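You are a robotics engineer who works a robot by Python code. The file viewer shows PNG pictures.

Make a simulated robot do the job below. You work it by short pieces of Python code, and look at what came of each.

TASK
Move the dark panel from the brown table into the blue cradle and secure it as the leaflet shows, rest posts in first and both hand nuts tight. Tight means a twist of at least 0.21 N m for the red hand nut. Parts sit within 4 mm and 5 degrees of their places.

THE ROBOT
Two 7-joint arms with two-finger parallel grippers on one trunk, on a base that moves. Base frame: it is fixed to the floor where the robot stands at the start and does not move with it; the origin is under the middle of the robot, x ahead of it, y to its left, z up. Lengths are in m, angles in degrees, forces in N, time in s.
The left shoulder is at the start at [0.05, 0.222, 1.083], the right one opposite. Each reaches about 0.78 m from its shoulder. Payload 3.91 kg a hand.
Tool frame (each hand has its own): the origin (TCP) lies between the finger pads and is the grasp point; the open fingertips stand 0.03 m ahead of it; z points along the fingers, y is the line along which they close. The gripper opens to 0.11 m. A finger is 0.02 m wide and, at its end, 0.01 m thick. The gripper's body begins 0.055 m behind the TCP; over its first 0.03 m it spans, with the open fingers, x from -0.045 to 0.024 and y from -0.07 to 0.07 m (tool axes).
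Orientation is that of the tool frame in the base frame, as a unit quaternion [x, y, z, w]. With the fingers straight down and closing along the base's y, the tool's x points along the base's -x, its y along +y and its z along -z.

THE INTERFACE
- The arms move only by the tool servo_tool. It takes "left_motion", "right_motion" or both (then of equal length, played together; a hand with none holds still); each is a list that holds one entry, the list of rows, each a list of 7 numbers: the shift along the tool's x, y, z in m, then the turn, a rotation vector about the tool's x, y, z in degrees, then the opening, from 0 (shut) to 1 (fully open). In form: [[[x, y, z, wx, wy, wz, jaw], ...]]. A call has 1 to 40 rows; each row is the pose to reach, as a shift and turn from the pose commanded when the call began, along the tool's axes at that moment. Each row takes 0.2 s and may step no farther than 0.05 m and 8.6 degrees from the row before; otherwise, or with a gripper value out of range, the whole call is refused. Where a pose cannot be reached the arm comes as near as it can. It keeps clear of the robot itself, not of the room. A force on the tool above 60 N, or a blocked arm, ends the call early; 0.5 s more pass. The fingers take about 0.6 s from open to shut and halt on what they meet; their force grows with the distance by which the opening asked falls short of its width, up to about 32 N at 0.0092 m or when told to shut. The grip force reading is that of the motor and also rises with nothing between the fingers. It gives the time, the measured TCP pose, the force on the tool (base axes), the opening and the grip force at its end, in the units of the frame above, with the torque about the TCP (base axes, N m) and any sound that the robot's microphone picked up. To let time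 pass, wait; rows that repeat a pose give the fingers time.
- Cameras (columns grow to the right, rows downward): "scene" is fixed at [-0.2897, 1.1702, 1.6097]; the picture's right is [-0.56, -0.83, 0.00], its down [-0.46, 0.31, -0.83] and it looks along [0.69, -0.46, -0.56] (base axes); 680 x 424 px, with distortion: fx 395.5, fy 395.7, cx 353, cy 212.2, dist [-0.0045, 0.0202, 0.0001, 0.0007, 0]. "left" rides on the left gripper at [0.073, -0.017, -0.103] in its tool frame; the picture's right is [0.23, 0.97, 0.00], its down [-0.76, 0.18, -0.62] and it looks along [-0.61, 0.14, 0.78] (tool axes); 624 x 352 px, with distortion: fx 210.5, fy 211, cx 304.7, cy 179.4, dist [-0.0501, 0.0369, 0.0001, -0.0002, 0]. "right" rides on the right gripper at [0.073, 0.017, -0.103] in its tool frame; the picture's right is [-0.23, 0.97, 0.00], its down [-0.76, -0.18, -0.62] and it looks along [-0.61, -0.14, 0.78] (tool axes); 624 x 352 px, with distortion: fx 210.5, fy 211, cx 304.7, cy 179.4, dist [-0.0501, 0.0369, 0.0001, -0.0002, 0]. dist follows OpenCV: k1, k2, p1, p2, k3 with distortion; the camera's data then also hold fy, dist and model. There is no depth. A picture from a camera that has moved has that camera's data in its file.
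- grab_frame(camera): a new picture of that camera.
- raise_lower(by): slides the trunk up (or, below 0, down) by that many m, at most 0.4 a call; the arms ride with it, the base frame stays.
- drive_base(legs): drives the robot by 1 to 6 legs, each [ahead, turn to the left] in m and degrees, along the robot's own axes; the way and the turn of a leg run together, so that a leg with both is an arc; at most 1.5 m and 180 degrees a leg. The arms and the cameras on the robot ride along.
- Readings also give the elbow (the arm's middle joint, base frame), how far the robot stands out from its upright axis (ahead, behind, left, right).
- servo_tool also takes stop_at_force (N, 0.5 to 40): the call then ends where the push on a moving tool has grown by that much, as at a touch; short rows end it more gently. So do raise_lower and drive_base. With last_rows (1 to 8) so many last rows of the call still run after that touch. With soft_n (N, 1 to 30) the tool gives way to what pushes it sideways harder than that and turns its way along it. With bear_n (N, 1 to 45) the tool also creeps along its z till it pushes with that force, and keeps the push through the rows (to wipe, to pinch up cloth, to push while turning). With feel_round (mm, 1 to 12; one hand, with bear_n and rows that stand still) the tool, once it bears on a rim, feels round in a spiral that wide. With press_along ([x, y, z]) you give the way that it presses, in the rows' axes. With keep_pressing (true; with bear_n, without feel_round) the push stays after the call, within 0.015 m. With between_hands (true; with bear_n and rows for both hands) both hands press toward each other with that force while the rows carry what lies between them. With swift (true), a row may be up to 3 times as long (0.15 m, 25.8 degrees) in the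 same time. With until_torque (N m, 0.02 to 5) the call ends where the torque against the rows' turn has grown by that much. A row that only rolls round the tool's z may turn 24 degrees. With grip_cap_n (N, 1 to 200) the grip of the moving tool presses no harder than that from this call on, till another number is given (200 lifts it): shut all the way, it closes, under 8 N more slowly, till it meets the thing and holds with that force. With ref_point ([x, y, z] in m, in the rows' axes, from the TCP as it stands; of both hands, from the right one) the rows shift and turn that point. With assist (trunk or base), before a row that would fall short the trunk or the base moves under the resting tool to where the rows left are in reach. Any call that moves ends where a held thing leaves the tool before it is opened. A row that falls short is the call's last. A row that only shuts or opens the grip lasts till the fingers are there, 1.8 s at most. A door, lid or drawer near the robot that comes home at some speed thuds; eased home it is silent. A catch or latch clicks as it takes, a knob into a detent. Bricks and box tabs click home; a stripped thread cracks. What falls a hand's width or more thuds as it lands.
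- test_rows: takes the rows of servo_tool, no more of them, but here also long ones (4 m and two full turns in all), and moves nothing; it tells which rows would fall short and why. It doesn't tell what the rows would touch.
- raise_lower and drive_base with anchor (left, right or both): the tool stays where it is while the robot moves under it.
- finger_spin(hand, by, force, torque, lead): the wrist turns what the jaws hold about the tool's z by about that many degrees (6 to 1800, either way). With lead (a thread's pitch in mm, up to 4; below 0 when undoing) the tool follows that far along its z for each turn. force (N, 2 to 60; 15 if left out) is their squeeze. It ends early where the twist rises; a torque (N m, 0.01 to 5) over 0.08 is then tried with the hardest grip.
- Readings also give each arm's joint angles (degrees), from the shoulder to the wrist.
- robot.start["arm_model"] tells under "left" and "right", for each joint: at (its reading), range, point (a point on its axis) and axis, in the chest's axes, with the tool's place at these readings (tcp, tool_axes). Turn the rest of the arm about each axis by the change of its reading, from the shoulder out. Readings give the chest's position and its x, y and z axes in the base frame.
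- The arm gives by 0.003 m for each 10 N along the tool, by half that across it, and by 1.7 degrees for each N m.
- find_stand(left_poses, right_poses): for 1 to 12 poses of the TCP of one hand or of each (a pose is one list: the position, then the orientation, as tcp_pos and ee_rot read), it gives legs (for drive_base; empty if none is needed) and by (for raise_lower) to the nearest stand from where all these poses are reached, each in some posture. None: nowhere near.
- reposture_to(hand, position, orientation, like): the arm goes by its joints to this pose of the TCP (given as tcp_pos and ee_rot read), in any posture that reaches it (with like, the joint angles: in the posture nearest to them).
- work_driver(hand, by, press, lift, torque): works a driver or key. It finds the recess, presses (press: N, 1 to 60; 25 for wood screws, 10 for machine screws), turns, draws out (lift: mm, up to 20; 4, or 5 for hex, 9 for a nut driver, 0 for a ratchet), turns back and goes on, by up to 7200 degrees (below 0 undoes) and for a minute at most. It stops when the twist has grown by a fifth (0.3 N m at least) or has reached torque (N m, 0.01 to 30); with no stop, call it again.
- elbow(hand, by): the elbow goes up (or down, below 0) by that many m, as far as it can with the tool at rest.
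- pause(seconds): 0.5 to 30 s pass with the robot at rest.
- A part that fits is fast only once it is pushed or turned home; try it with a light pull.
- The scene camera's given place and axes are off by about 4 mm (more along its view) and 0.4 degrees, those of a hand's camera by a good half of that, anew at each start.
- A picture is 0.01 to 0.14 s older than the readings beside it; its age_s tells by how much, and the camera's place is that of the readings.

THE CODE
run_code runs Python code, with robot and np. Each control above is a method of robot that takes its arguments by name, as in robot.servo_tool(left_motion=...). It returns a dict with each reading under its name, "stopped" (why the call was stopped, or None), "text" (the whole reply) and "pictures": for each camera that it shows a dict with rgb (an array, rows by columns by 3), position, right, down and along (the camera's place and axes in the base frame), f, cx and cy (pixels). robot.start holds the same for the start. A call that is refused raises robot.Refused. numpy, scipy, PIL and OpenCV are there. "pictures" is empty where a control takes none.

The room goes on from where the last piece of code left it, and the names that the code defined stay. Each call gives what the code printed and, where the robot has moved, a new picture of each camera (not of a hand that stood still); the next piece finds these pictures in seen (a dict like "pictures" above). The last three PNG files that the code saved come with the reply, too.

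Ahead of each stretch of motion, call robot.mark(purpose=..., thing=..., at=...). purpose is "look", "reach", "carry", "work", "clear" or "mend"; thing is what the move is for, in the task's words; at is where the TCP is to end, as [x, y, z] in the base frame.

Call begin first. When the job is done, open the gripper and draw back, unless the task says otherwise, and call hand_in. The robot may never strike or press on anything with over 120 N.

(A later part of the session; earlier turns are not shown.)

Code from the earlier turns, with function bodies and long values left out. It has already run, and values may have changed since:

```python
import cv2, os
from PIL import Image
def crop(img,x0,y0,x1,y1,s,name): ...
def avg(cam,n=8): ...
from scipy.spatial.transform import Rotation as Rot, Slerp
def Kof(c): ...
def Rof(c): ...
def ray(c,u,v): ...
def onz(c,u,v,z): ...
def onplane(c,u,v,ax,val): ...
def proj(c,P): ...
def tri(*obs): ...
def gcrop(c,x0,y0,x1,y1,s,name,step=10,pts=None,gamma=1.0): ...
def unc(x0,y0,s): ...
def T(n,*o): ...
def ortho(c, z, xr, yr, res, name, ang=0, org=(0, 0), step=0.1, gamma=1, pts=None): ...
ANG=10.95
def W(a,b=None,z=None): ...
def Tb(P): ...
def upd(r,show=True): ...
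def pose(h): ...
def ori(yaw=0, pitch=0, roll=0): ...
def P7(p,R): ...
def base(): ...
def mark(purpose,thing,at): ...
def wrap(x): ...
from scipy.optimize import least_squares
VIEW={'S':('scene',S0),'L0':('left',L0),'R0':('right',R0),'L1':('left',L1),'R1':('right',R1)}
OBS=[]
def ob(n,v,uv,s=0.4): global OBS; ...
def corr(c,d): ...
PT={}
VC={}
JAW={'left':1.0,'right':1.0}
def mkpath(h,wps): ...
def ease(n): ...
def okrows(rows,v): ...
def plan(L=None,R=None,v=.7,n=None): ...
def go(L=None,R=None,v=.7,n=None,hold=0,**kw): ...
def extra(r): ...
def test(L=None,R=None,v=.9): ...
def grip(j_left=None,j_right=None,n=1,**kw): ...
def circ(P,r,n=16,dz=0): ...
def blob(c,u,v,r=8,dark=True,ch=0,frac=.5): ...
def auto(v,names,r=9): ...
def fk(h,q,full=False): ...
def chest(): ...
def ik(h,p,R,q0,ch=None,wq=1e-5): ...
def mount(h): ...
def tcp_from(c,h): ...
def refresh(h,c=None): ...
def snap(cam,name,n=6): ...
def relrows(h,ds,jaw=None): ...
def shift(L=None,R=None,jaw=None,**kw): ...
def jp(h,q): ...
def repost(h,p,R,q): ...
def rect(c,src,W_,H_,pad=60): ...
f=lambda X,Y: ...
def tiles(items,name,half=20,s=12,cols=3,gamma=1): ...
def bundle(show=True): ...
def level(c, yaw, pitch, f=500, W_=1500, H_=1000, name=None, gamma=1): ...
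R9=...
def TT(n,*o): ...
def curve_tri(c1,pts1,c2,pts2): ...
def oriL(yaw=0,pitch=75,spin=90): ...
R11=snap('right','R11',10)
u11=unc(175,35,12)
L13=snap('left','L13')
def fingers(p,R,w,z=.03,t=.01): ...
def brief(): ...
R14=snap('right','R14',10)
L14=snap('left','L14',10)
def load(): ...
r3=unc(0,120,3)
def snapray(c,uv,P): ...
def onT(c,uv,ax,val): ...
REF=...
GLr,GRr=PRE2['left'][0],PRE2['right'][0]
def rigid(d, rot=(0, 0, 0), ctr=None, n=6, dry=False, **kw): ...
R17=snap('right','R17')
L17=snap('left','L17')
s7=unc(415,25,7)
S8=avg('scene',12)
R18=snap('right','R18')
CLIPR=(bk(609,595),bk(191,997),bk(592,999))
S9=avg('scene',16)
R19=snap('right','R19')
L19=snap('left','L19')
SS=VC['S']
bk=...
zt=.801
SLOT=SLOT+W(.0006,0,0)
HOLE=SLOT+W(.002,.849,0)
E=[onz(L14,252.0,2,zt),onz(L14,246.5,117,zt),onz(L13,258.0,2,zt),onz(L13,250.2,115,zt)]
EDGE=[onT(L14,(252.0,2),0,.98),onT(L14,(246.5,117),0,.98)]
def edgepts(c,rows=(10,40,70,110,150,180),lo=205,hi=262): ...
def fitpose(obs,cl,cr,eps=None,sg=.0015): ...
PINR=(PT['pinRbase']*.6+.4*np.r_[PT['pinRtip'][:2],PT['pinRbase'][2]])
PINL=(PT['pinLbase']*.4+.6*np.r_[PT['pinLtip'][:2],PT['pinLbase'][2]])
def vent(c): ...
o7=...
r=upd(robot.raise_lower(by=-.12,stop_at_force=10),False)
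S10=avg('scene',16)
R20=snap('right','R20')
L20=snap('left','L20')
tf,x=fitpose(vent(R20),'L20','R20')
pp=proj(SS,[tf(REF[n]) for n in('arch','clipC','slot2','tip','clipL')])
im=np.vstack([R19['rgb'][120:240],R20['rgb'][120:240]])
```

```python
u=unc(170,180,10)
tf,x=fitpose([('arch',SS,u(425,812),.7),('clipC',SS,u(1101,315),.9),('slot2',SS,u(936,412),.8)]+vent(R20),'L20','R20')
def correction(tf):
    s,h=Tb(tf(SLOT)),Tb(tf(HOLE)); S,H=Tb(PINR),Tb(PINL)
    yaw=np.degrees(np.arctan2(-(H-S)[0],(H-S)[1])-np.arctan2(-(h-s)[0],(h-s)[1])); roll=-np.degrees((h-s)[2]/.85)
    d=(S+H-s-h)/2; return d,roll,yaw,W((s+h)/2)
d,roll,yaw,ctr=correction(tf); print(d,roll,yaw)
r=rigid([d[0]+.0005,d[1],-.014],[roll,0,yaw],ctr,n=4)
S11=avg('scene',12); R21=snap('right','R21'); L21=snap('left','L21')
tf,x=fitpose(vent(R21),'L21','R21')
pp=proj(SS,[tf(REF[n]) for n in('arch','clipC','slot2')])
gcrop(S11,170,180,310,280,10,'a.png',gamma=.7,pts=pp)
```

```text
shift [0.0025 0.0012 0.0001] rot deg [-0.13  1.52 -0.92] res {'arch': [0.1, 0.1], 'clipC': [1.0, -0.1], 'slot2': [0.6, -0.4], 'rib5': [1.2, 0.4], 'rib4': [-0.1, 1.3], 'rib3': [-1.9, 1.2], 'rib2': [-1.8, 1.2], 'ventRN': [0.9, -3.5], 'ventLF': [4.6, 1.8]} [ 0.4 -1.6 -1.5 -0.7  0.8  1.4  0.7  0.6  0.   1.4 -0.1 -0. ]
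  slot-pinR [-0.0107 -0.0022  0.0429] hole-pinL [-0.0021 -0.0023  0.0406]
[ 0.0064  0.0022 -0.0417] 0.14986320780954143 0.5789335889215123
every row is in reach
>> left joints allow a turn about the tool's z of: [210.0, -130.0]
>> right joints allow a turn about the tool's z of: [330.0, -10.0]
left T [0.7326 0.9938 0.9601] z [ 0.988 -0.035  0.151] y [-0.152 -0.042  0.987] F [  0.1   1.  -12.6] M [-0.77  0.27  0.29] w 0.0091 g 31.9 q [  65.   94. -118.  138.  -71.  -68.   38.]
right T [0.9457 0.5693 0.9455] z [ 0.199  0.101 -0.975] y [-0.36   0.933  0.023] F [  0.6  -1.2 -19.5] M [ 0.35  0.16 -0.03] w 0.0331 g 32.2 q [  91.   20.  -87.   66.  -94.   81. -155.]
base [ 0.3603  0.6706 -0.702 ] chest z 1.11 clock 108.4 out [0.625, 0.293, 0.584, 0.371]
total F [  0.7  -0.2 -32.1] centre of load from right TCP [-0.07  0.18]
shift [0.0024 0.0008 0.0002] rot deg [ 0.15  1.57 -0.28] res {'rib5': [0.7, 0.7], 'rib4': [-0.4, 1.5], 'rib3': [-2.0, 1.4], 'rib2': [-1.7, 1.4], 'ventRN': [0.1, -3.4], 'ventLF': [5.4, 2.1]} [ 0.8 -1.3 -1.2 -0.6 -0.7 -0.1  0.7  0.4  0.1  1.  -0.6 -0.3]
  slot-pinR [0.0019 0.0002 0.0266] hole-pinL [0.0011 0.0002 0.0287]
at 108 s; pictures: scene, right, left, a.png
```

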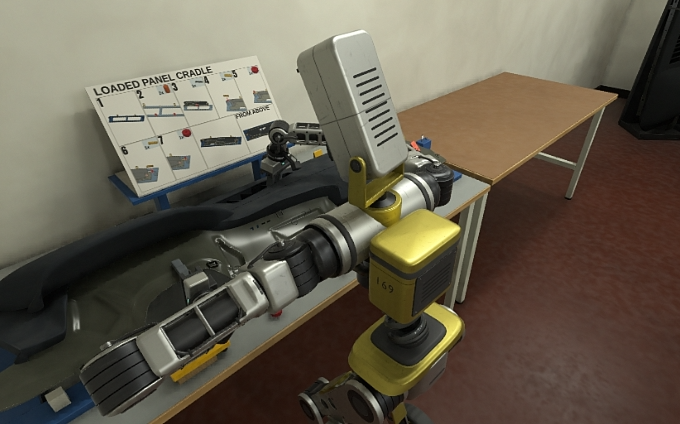

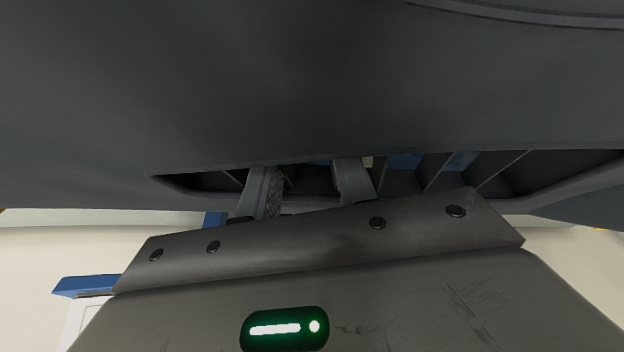

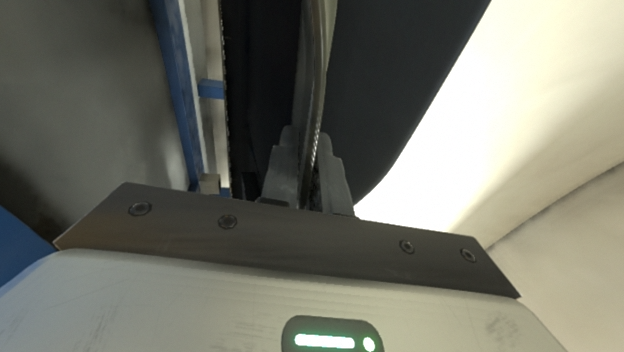

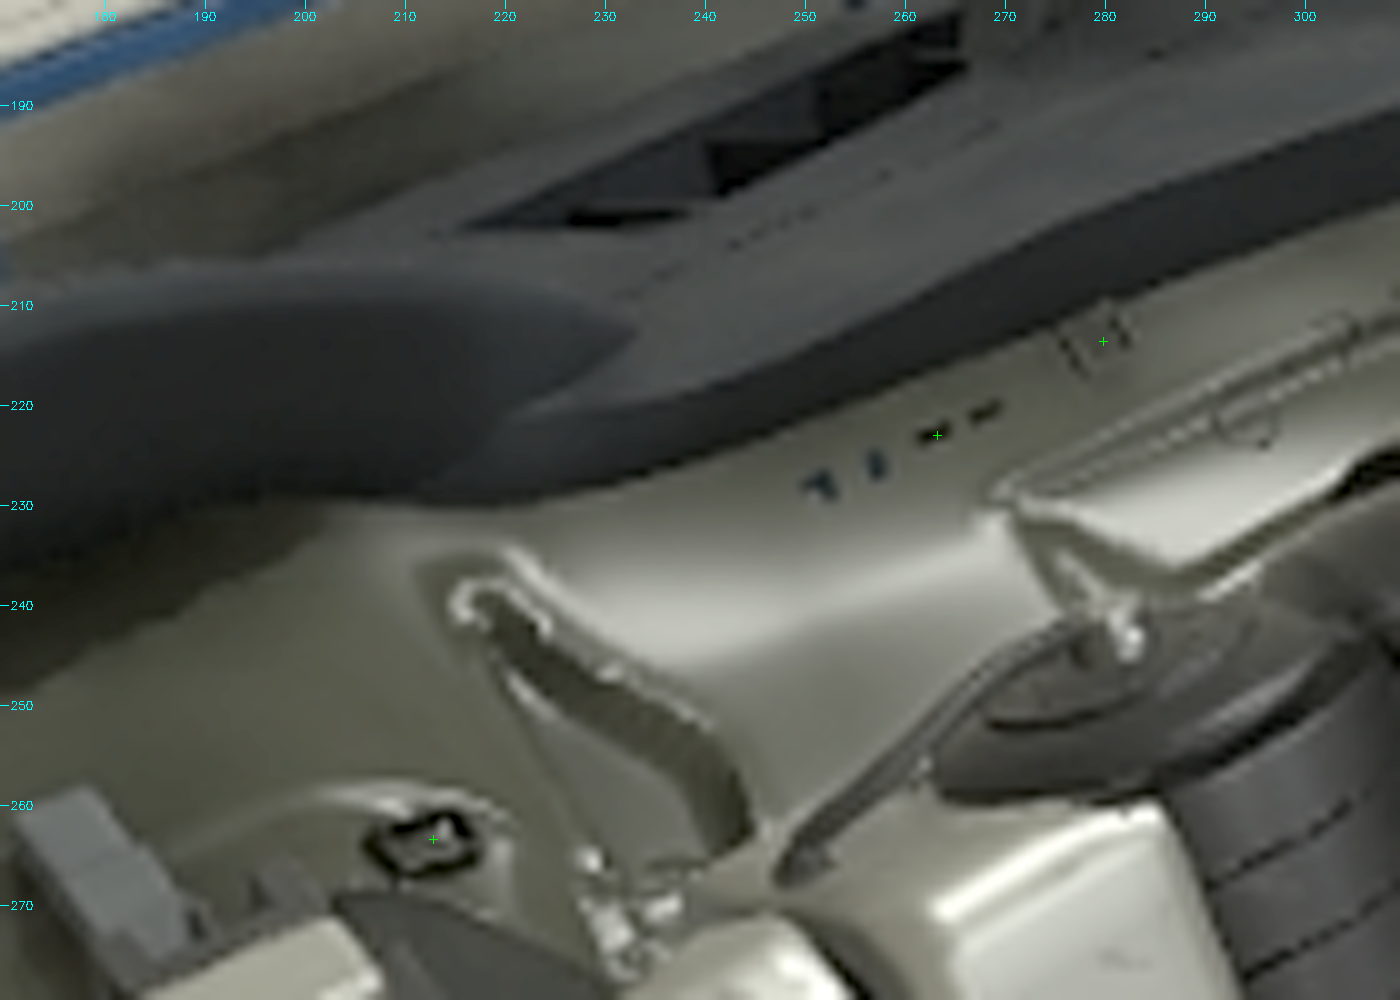

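```python
r=rigid([-.001,0,-.032],n=12,stop_at_force=7)
S12=avg('scene',12); R22=snap('right','R22'); L22=snap('left','L22')
tf,x=fitpose(vent(R22),'L22','R22',eps=edgepts(L21))
im=np.hstack([c['rgb'][0:210,170:270] for c in(L20,L21,L22)])
Image.fromarray((255*(cv2.resize(im,None,fx=5,fy=5,interpolation=cv2.INTER_CUBIC)/255.)**.5).astype(np.uint8)).save('a.png')
```

```text
every row is in reach
>> left joints allow a turn about the tool's z of: [210.0, -130.0]
>> right joints allow a turn about the tool's z of: [330.0, -10.0]
>> stopped in row 12 (right hand): the force on the tool changed by as much as was asked; the commanded pose now lies on the row's line, as far along as the tool got
left T [0.7315 0.9921 0.9325] z [ 0.984 -0.041  0.175] y [-0.176 -0.043  0.983] F [  0.6  -0.8 -11. ] M [-0.75 -0.6   0.2 ] w 0.0087 g 32.9 q [  62.   88. -120.  133.  -75.  -74.   41.]
right T [0.9457 0.5692 0.9204] z [ 0.209  0.104 -0.973] y [-0.356  0.934  0.023] F [ -1.4  -1.8 -17.2] M [ 0.38  0.12 -0.24] w 0.0331 g 32.1 q [  89.   21.  -88.   68.  -96.   78. -154.]
base [ 0.3599  0.6701 -0.702 ] chest z 1.11 clock 111.3 out [0.623, 0.293, 0.582, 0.374]
total F [ -0.8  -2.6 -28.2] centre of load from right TCP [-0.1    0.178]
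shift [ 0.0026  0.0006 -0.0002] rot deg [ 0.41  0.22 -0.2 ] res {'rib5': [0.4, 0.9], 'rib4': [-0.7, 1.8], 'rib3': [-2.3, 1.6], 'rib2': [-1.9, 1.6], 'ventRN': [0.2, -3.5], 'ventLF': [5.7, 2.1]} [ 0.8 -1.3 -1.3 -0.7 -0.8 -0.2  0.8  0.3 -0.1  0.7 -0.3 -0.3]
  slot-pinR [0.0028 0.0004 0.0026] hole-pinL [0.0008 0.0003 0.0087]
at 111 s; pictures: scene, right, left, a.png
```

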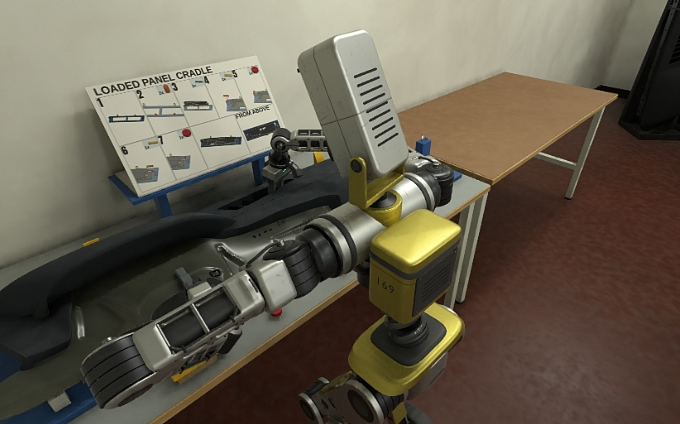

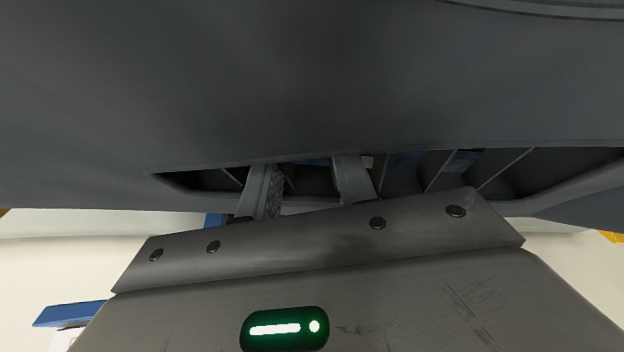

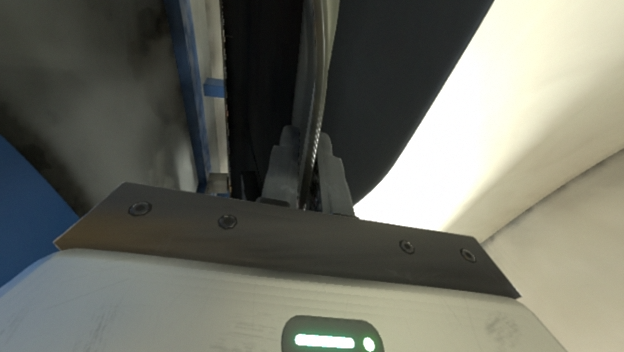

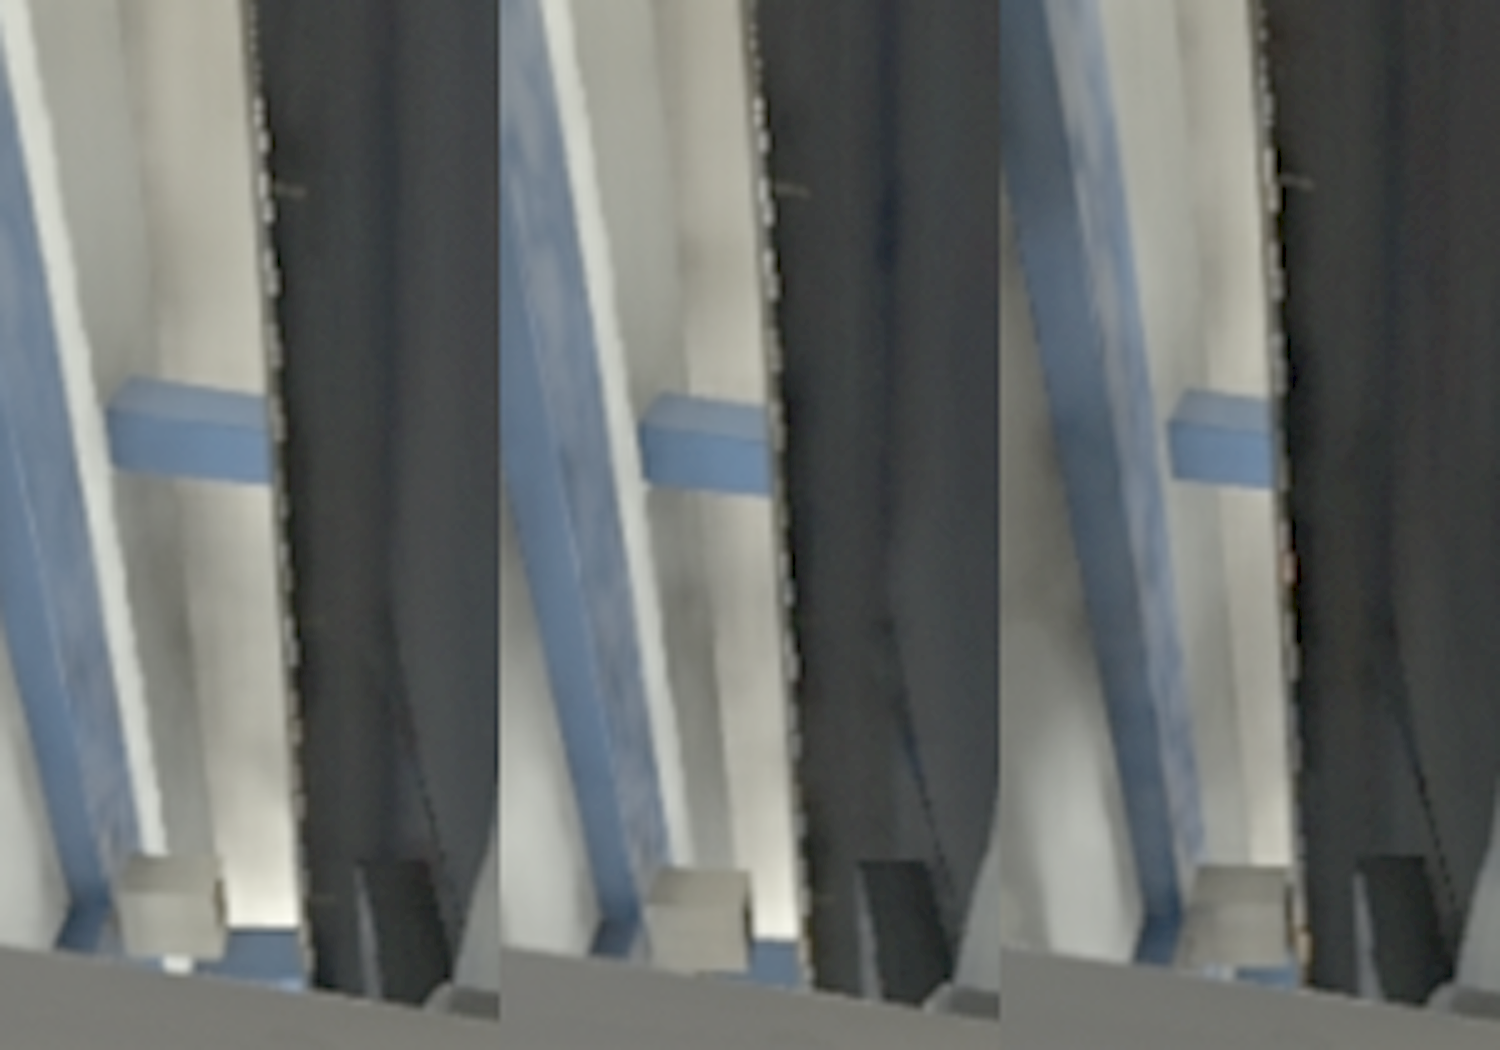

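```python
r=rigid([-.0015,-.002,-.008],n=4)
S13=avg('scene',12); R23=snap('right','R23'); L23=snap('left','L23')
tf,x=fitpose([(n,c,uv,5) for n,c,uv,s in vent(R23)],'L23','R23',eps=edgepts(L23,rows=(10,30,55,70,110,130,150,165)))
im=np.hstack([c['rgb'][0:210,170:270] for c in(L21,L22,L23)])
Image.fromarray((255*(cv2.resize(im,None,fx=5,fy=5,interpolation=cv2.INTER_CUBIC)/255.)**.5).astype(np.uint8)).save('a.png')
for c in(L22,L23): print([Tb(onT(c,e,0,1.04)) for e in edgepts(c,rows=(10,70,130,165))])
```

```text
every row is in reach
>> left joints allow a turn about the tool's z of: [210.0, -130.0]
>> right joints allow a turn about the tool's z of: [330.0, -10.0]
left T [0.7289 0.9915 0.9255] z [ 0.982 -0.039  0.184] y [-0.186 -0.042  0.982] F [ -2.3   2.  -12.2] M [-0.84 -1.05 -0.03] w 0.0089 g 32.5 q [  61.   86. -121.  132.  -76.  -77.   42.]
right T [0.9431 0.5677 0.9175] z [ 0.215  0.094 -0.972] y [-0.357  0.934  0.012] F [  0.7  -0.1 -10.3] M [ 0.14  0.1  -0.23] w 0.0326 g 31.9 q [  89.   22.  -89.   69.  -97.   78. -154.]
base [ 0.3585  0.6731 -0.6964] chest z 1.1087 clock 112.3 out [0.621, 0.293, 0.583, 0.375]
total F [ -1.6   1.8 -22.5] centre of load from right TCP [-0.159  0.262]
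shift [ 0.0022  0.0001 -0.0008] rot deg [ 0.38 -0.52 -0.35] res {'rib5': [-0.1, 0.0], 'rib4': [-1.2, 1.3], 'rib3': [-2.6, 1.6], 'rib2': [-2.1, 2.0], 'ventRN': [-0.1, -6.3], 'ventLF': [6.1, 3.4]} [ 0.4 -1.7  0.5  0.5 -1.  -0.8  1.1  1.1  0.7  0.2 -0.3 -0.   0.1  0.1]
  slot-pinR [-0.0001 -0.0013  0.0012] hole-pinL [ 0.0001 -0.0014  0.0068]
[array([1.04  , 1.0327, 0.8514]), array([1.04  , 0.9524, 0.8554]), array([1.04  , 0.8377, 0.8556]), array([1.04  , 0.7464, 0.8488])]
[array([1.04  , 1.0312, 0.8478]), array([1.04  , 0.9503, 0.8479]), array([1.04  , 0.836 , 0.8521]), array([1.04  , 0.7448, 0.8472])]
at 112 s; pictures: scene, right, left, a.png
```

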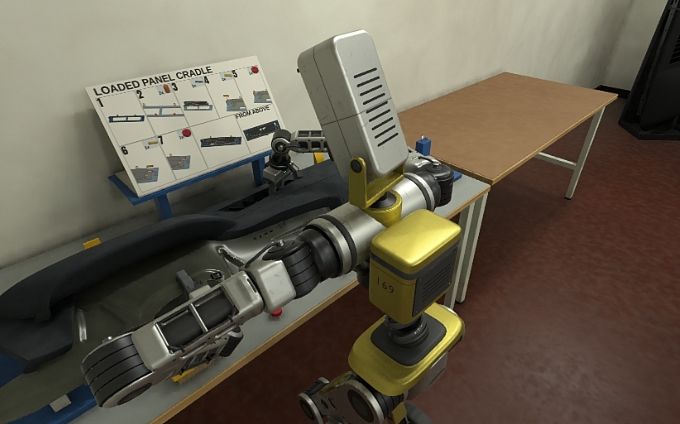

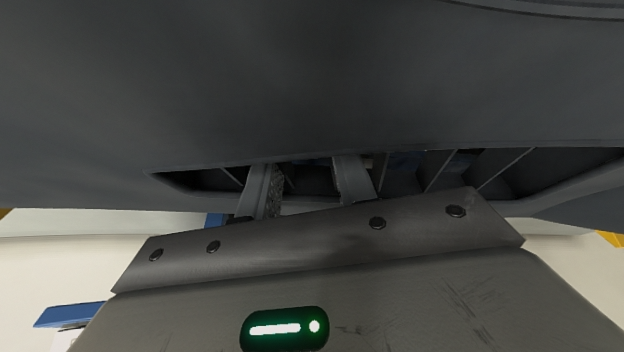

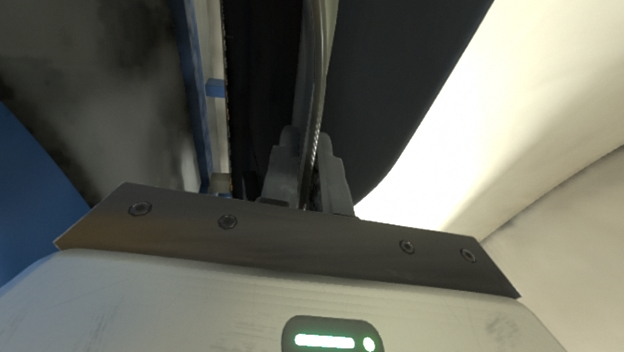

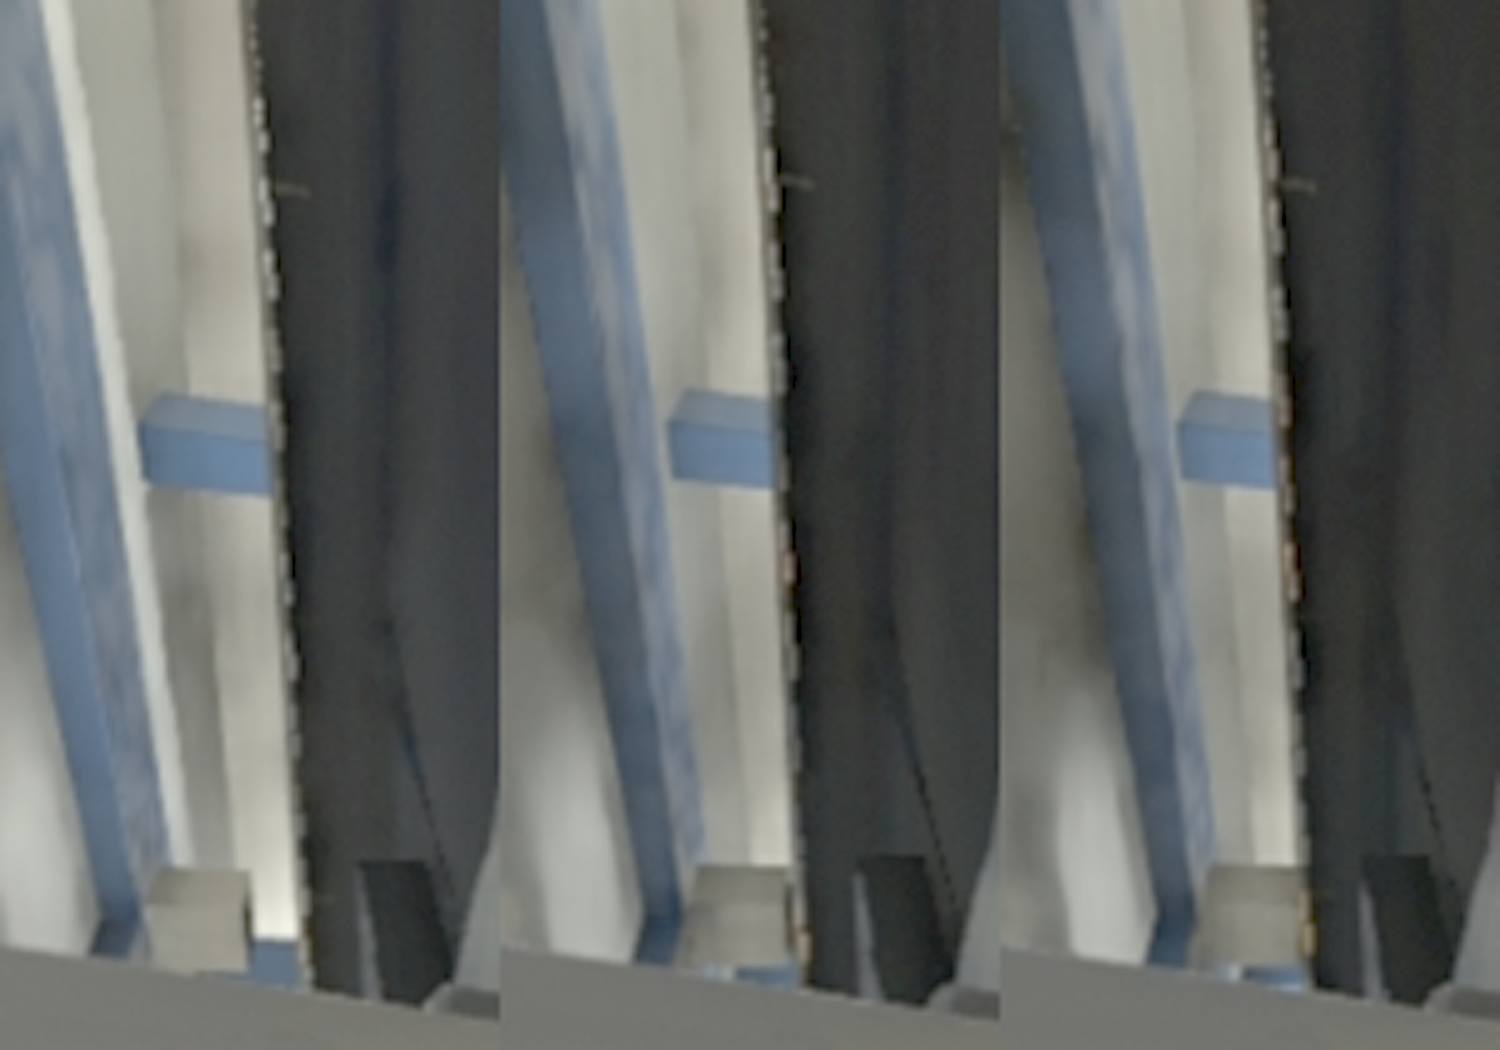

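```python
n=8; rows={}
ctr=(PINR+PINL)/2; axis=(PINL-PINR)/np.linalg.norm(PINL-PINR)
p,R=pose('right'); rr=[]
for t in np.linspace(1/n,1,n):
    Q=Rot.from_rotvec(axis*-3.8*t,degrees=True); pn=ctr+Q.apply(p-ctr)+[0,0,-.002*t]+W(0,.0005*t,0)
    rr.append(list(map(float,np.r_[R.inv().apply(pn-p),np.degrees((R.inv()*Q*R).as_rotvec()),0])))
rows['right_motion']=[rr]
p,R=pose('left'); rr=[]
for t in np.linspace(1/n,1,n):
    Q=Rot.from_rotvec(axis*3*t,degrees=True)
    rr.append(list(map(float,np.r_[R.inv().apply(W(-.004*t,.0005*t,-.005*t)),np.degrees((R.inv()*Q*R).as_rotvec()),.09+.36*t])))
rows['left_motion']=[rr]
r=upd(robot.servo_tool(**rows),False); JAW['left']=.45; extra(r); brief(); load()
```

```text
>> left joints allow a turn about the tool's z of: [210.0, -130.0]
>> right joints allow a turn about the tool's z of: [330.0, -20.0]
left T [0.7264 0.9921 0.9194] z [ 0.994 -0.031  0.106] y [-0.107 -0.042  0.993] F [-0.8  0.7 -0.1] M [ 0.03 -0.01  0.01] w 0.0496 g 0.1 q [  61.   88. -120.  134.  -72.  -73.   40.]
right T [0.9387 0.5688 0.9112] z [ 0.271  0.1   -0.957] y [-0.359  0.933 -0.005] F [ 2.2  1.  -2.1] M [0.09 0.41 0.  ] w 0.0327 g 32.0 q [  88.   24.  -90.   74. -100.   74. -150.]
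base [ 0.3579  0.6709 -0.702 ] chest z 1.109 clock 115.0 out [0.612, 0.293, 0.582, 0.386]
total F [ 1.4  1.7 -2.2] centre of load from right TCP [ 0.171 -0.032]
at 115 s; pictures: scene, right, left
```

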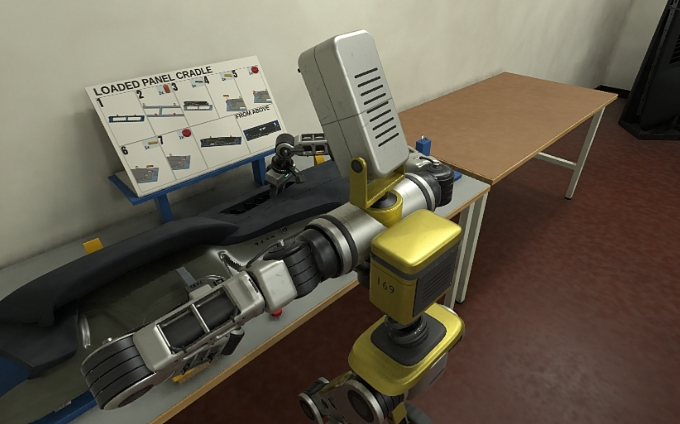

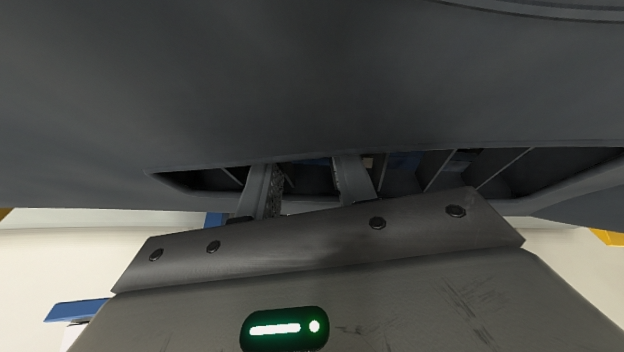

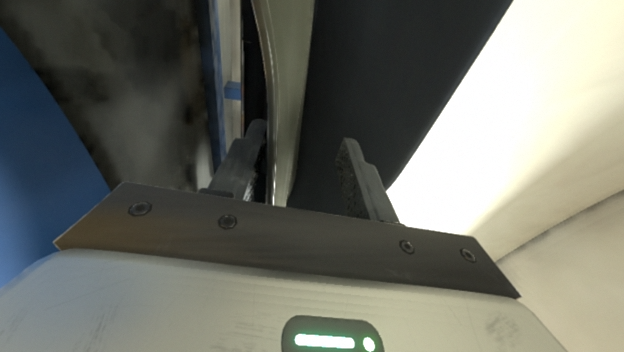

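```python
mark('clear','dark panel',W(.99,.52,1.10))
r=grip(j_left=.52,j_right=.43)
pl,Rl=pose('left'); pr,Rr_=pose('right')
cL=(Tb(PT['cL1']),Tb(PT['cL2'])); print(cL)
OC=ori(-90.5,0)
Lw=[(pl+W(-.07,0,0),Rl,.52),(W(.625,1.02,.935),oriL(0,65),.52),(W(cL[1][0],1.042,.90),OC,.52)]
Rw=[(pr+Rr_.apply([0,0,-.06]),Rr_,.43),(W(.99,.52,1.10),ori(10,10),.5)]
t=robot.test_rows(**plan(Lw,Rw,.6))['text'];print(t)
rows=plan(Lw,Rw,.6)
for a in rows['left_motion'][0]:
    R=Rl*Rot.from_rotvec(a[3:6],degrees=True); p=pl+Rl.apply(a[:3]); print(Tb(p).round(3),Tb(p+R.apply([0,.03,.03])).round(3),Tb(p+R.apply([0,-.04,.03])).round(3))
if 'every row' in t:
    r=go(Lw,Rw,v=.6)
    S14=avg('scene',12); R24=snap('right','R24',10); L24=snap('left','L24',10)
    a=ortho(R24,.85,(1.02,1.12),(.65,1.25),.0004,None,ang=ANG,step=.02,gamma=.7)
    b=ortho(R24,.85,(1.02,1.12),(.1,.7),.0004,None,ang=ANG,step=.02,gamma=.7)
    Image.fromarray(np.vstack([a[:,:1499],b[:,:1499]])).save('a.png')
```

```text
>> left joints allow a turn about the tool's z of: [210.0, -130.0]
>> right joints allow a turn about the tool's z of: [330.0, -20.0]
left T [0.7281 0.9919 0.9196] z [ 0.994 -0.031  0.106] y [-0.107 -0.042  0.993] F [-0.2  0.1 -0.5] M [-0.    0.04  0.  ] w 0.0579 g 0.1 q [  61.   88. -120.  134.  -72.  -73.   40.]
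right T [0.9385 0.5691 0.9091] z [ 0.271  0.1   -0.957] y [-0.359  0.933 -0.005] F [ 0.3 -0.2  0. ] M [-0.01 -0.01 -0.03] w 0.0469 g 0.1 q [  88.   24.  -90.   74. -100.   74. -150.]
base [ 0.3575  0.6709 -0.702 ] chest z 1.109 clock 117.5 out [0.612, 0.293, 0.582, 0.385]
(array([0.6023, 1.1019, 0.8221]), array([0.6025, 1.0721, 0.8218]))
left hand would fall short: row 5, 6, 7, 8, 9, 10, 11, 12, 13, 14, 15, 16, 17, 18, 19, 20 (row 5: joint 4 at its end (1 is at the shoulder); short by 0.009 m and 6.0 degrees; another posture of the arm reaches the last pose; with assist the robot looks for a place from which the rows are in reach)
[0.714 0.992 0.92 ] [0.74  0.99  0.953] [0.748 0.993 0.883]
[0.684 0.992 0.92 ] [0.711 0.99  0.953] [0.718 0.993 0.883]
[0.658 0.992 0.92 ] [0.684 0.99  0.953] [0.692 0.993 0.883]
[0.647 0.994 0.921] [0.677 0.992 0.951] [0.677 0.995 0.881]
[0.64  1.    0.925] [0.672 0.998 0.951] [0.665 1.    0.882]
[0.634 1.007 0.929] [0.669 1.006 0.952] [0.655 1.007 0.884]
[0.629 1.014 0.933] [0.667 1.014 0.952] [0.645 1.014 0.886]
[0.626 1.019 0.935] [0.665 1.019 0.95 ] [0.637 1.019 0.886]
[0.622 1.023 0.935] [0.663 1.022 0.946] [0.628 1.023 0.885]
[0.619 1.026 0.934] [0.661 1.025 0.941] [0.62  1.026 0.884]
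[0.616 1.028 0.933] [0.658 1.028 0.935] [0.612 1.029 0.883]
[0.613 1.031 0.931] [0.656 1.031 0.929] [0.604 1.031 0.882]
[0.611 1.034 0.929] [0.653 1.034 0.923] [0.596 1.034 0.881]
[0.608 1.036 0.926] [0.649 1.036 0.915] [0.589 1.036 0.88 ]
[0.606 1.038 0.923] [0.646 1.038 0.908] [0.582 1.038 0.879]
[0.605 1.04  0.918] [0.643 1.039 0.899] [0.576 1.04  0.877]
[0.604 1.041 0.913] [0.639 1.041 0.89 ] [0.571 1.041 0.875]
[0.603 1.042 0.907] [0.636 1.041 0.881] [0.566 1.042 0.873]
[0.603 1.042 0.902] [0.634 1.042 0.873] [0.564 1.042 0.871]
[0.603 1.042 0.9  ] [0.633 1.042 0.87 ] [0.563 1.042 0.87 ]
at 118 s; pictures: scene, right, left
```

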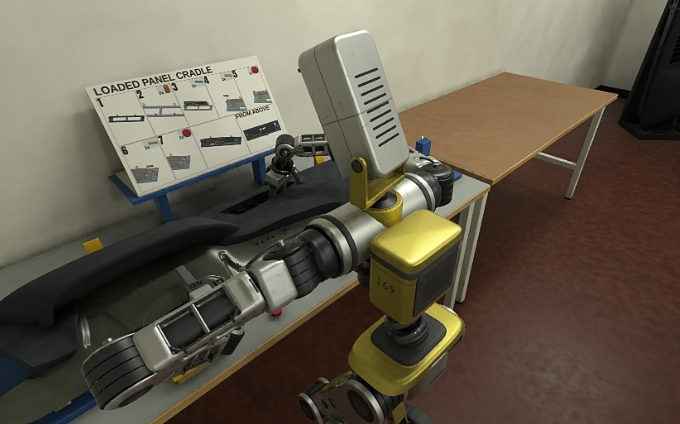

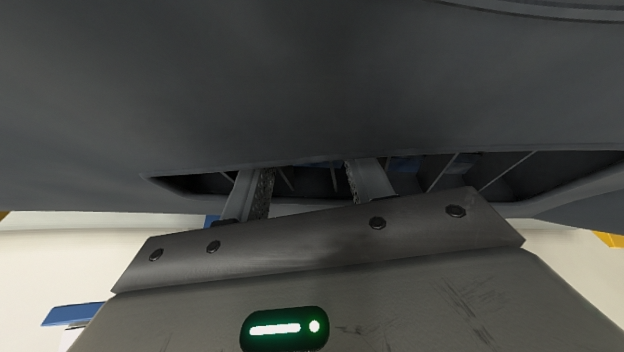

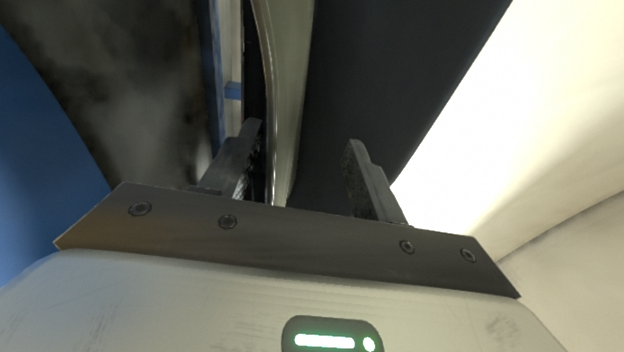

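```python
for b1,a1 in[(1.06,.645),(1.08,.645),(1.10,.645),(1.12,.645)]:
    Lw=[(pl+W(-.066,.012,0),Rl,.52),(W(a1+.005,b1-.015,.922),oriL(0,72),.52),(W(a1-.01,b1,.92),oriL(0,35),.52),(W(cL[1][0],1.042,.90),OC,.52)]
    t=robot.test_rows(**plan(Lw,Rw,.6))['text'];print(b1,t)
    if 'every row' in t: break
if 'every row' in t:
    r=go(Lw,Rw,v=.6)
    S14=avg('scene',12); R24=snap('right','R24',10); L24=snap('left','L24',10)
    a=ortho(R24,.85,(1.02,1.12),(.65,1.25),.0004,None,ang=ANG,step=.02,gamma=.7)
    b=ortho(R24,.85,(1.02,1.12),(.1,.7),.0004,None,ang=ANG,step=.02,gamma=.7)
    Image.fromarray(np.vstack([a[:,:1499],b[:,:1499]])).save('a.png')
```

```text
1.06 left hand would fall short: row 7, 8, 9, 10, 11, 12, 13, 14, 15, 16, 17, 18, 19, 20, 21 (row 7: joint 4 at its end (1 is at the shoulder); short by 0.007 m and 6.0 degrees; another posture of the arm reaches the last pose; with assist the robot looks for a place from which the rows are in reach)
1.08 left hand would fall short: row 9, 10, 11, 12, 13, 14, 15, 16 (row 9: joint 4 at its end (1 is at the shoulder); short by 0.004 m and 6.0 degrees; another posture of the arm reaches the last pose; with assist the robot looks for a place from which the rows are in reach)
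1.1 every row is in reach
>> left joints allow a turn about the tool's z of: [290.0, -60.0]
>> right joints allow a turn about the tool's z of: [340.0, 0.0]
left T [0.6019 1.0415 0.9003] z [ 0.009  0.002 -1.   ] y [ 1.    -0.006  0.009] F [ 0.3 -0.4 -0.6] M [ 0.01  0.01 -0.03] w 0.0579 g 0.0 q [ -6. 142. -32. 139. -67.  30. 113.]
right T [0.9909 0.5189 1.0905] z [ 0.176  0.033 -0.984] y [-0.176  0.984  0.001] F [-0.  -0.1  0.4] M [-0.    0.03 -0.01] w 0.0555 g 0.1 q [ 106.    4.  -85.   23.  -91.   97. -172.]
base [ 0.3582  0.6718 -0.702 ] chest z 1.1084 clock 123.0 out [0.672, 0.293, 0.482, 0.293]
at 123 s; pictures: scene, right, left, a.png
```

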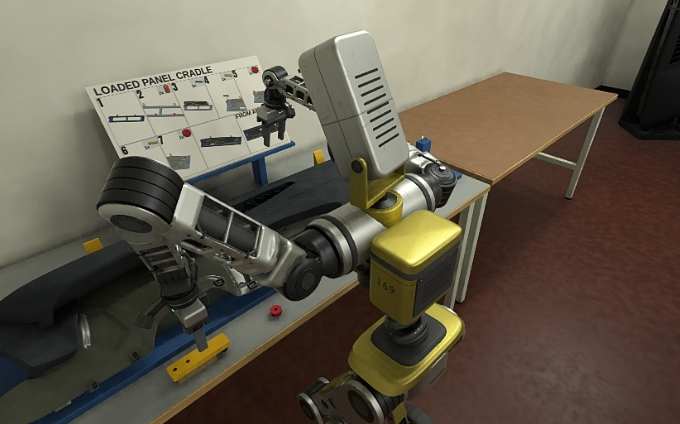

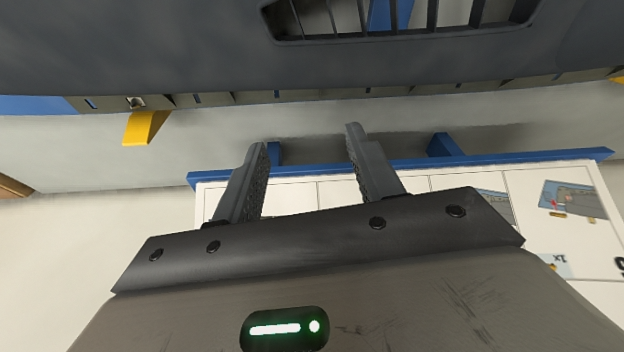

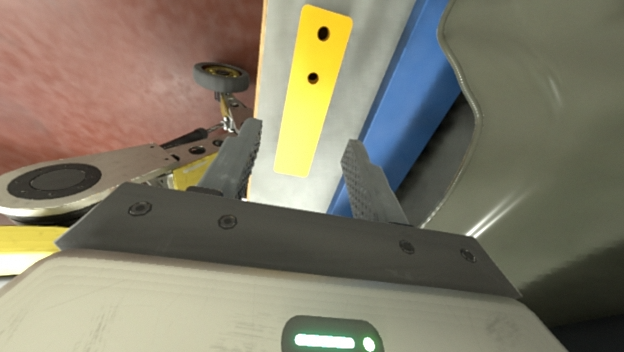

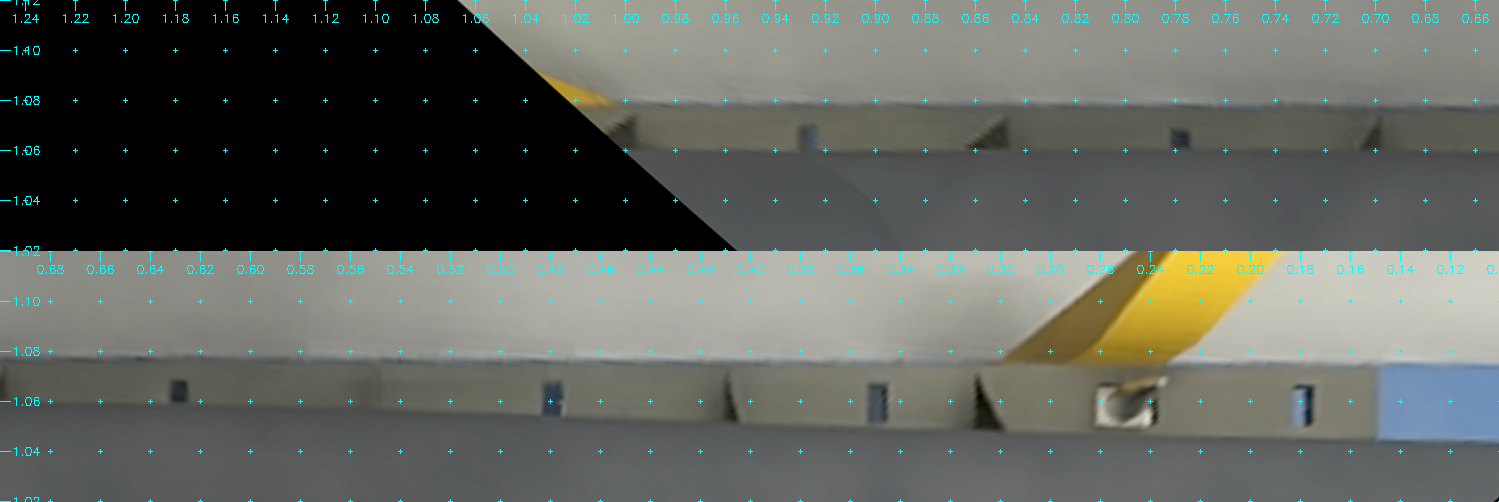

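```python
auto('L24',['cL1','cL2'],14)
h1=Tb(onz(L24,*[o for o in OBS if o[:2]==('cL1','L24')][0][2],.822)); h2=Tb(onz(L24,*[o for o in OBS if o[:2]==('cL2','L24')][0][2],.822)); print(h1,h2)
ortho(L24,.822,(.56,.64),(.96,1.13),.0002,'a.png',ang=ANG,step=.01)
gcrop(S14,0,270,300,424,5,'b.png',gamma=.7)
c=VC['L2']; print('tower L foot',[Tb(onz(c,*uv,.80)) for uv in[(572,297),(585,291),(600,293)]])
gcrop(VC['L2'],500,220,624,352,7,'c.png')
```

```text
L24 cL1 [320.   35.3] [ 2.91 -2.15] 123.90625
L24 cL2 [310.5  79.1] [ 2.08 -1.41] 83.703125
[0.604  1.1036 0.822 ] [0.6039 1.0735 0.822 ]
tower L foot [array([0.9349, 1.4325, 0.8   ]), array([0.9008, 1.4219, 0.8   ]), array([0.8972, 1.45  , 0.8   ])]
at 123 s; pictures: a.png, b.png, c.png
```

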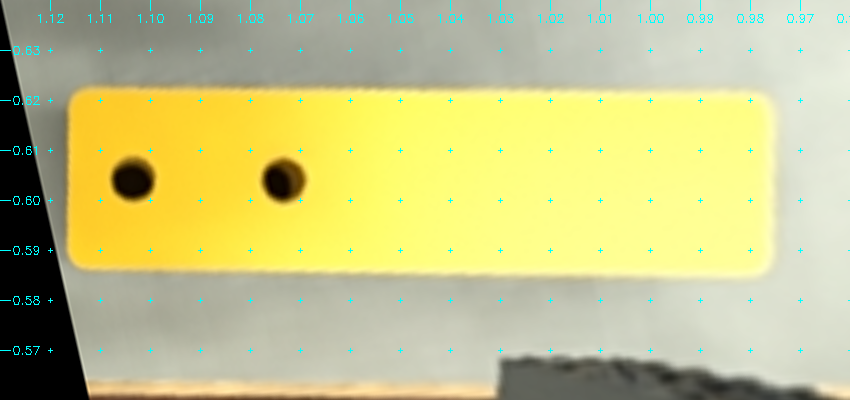

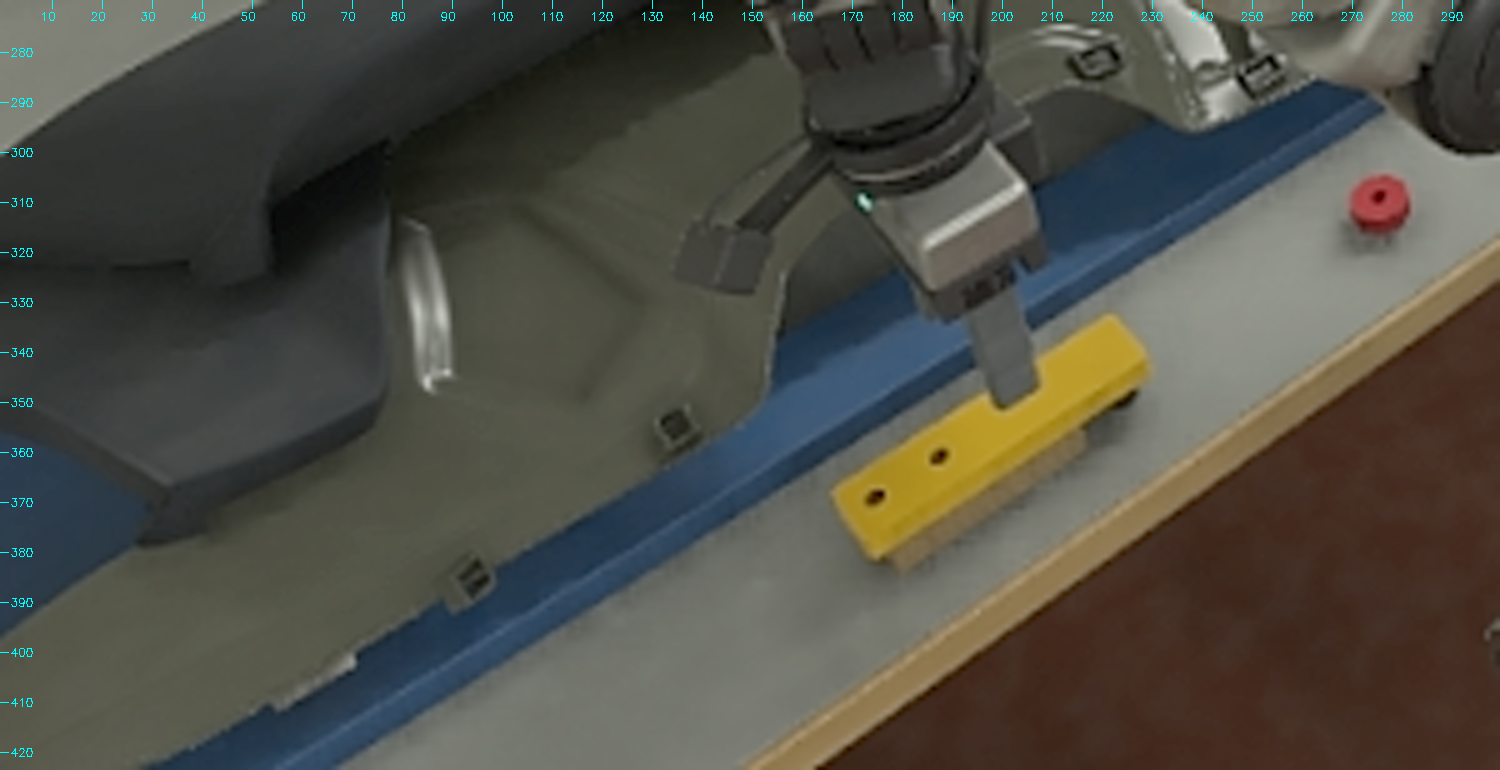

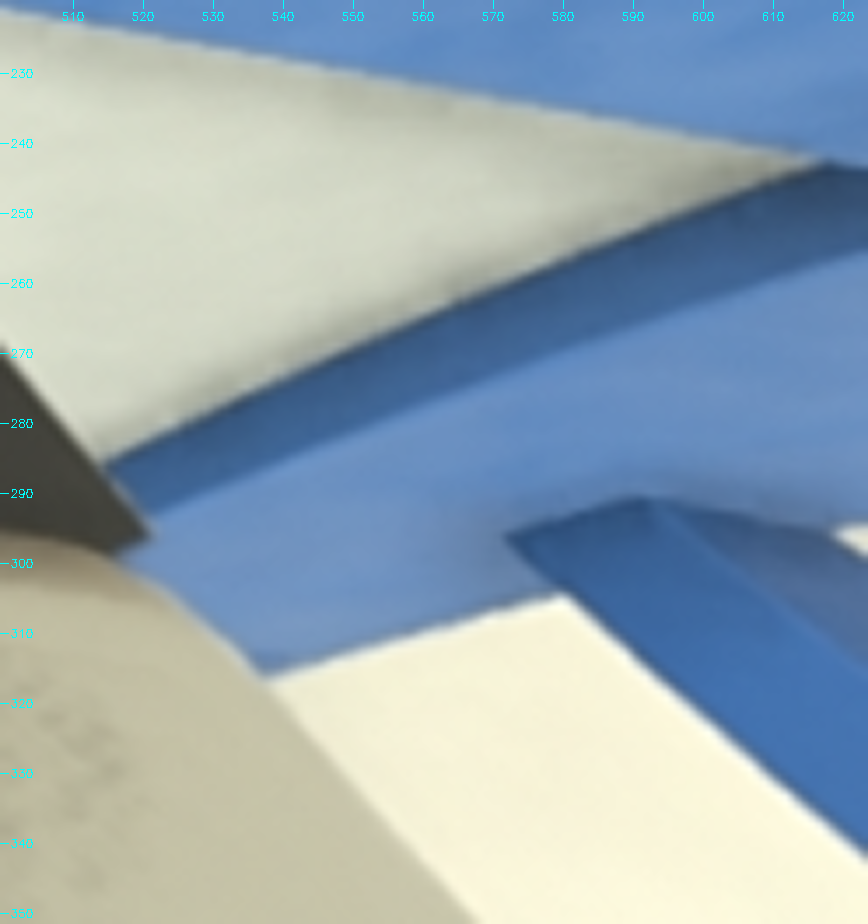

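```python
mark('reach','left clamp bar',W(.6033,1.043,.836))
Lw=[(W(.6033,1.043,.836),OC,.52)];Rw=[(W(.68,.42,1.06),ori(-10,0),.5)]
t=robot.test_rows(**plan(Lw,Rw,.7))['text'];print(t)
if 'every row' in t:
    r=go(Lw,Rw,v=.7)
    L25=snap('left','L25'); auto('L25',['cL1','cL2'],16)
    r=grip(j_left=0)
    L26=snap('left','L26')
```

```text
every row is in reach
>> left joints allow a turn about the tool's z of: [300.0, -40.0]
>> right joints allow a turn about the tool's z of: [280.0, -60.0]
left T [0.6012 1.0435 0.8365] z [-0.003 -0.003 -1.   ] y [ 1.    -0.007 -0.003] F [-0.4  0.1 -1.1] M [-0.01 -0.01  0.03] w 0.0579 g 0.0 q [-15. 127. -29. 136. -93.  33. 133.]
right T [0.679  0.4197 1.0607] z [ 0.003 -0.005 -1.   ] y [ 0.17   0.985 -0.004] F [ 0.2 -0.4 -0.3] M [-0.   -0.02  0.02] w 0.0555 g 0.1 q [ 109.   65.  -81.  124.  -68.  107. -107.]
base [ 0.3583  0.6727 -0.702 ] chest z 1.1095 clock 125.8 out [0.371, 0.293, 0.539, 0.546]
L25 cL1 [328.   54.2] [ 4.92 -5.78] 295.734375
L25 cL2 [313.5 112.8] [ 3.13 -3.22] 193.09375
>> left joints allow a turn about the tool's z of: [300.0, -40.0]
left T [0.6011 1.0436 0.8365] z [-0.003 -0.003 -1.   ] y [ 1.    -0.007 -0.003] F [-0.1 -0.7  0. ] M [-0.02 -0.03 -0.03] w 0.0349 g 31.6 q [-15. 127. -29. 136. -93.  33. 133.]
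right T [0.6792 0.4199 1.0605] z [ 0.001 -0.004 -1.   ] y [ 0.17   0.985 -0.004] F [ 0.1 -1.   0.2] M [ 0.    0.01 -0.01] w 0.0555 g 0.0 q [ 109.   65.  -81.  124.  -68.  107. -107.]
base [ 0.3583  0.6728 -0.702 ] chest z 1.1095 clock 126.8 out [0.372, 0.293, 0.539, 0.546]
at 127 s; pictures: scene, right, left
```

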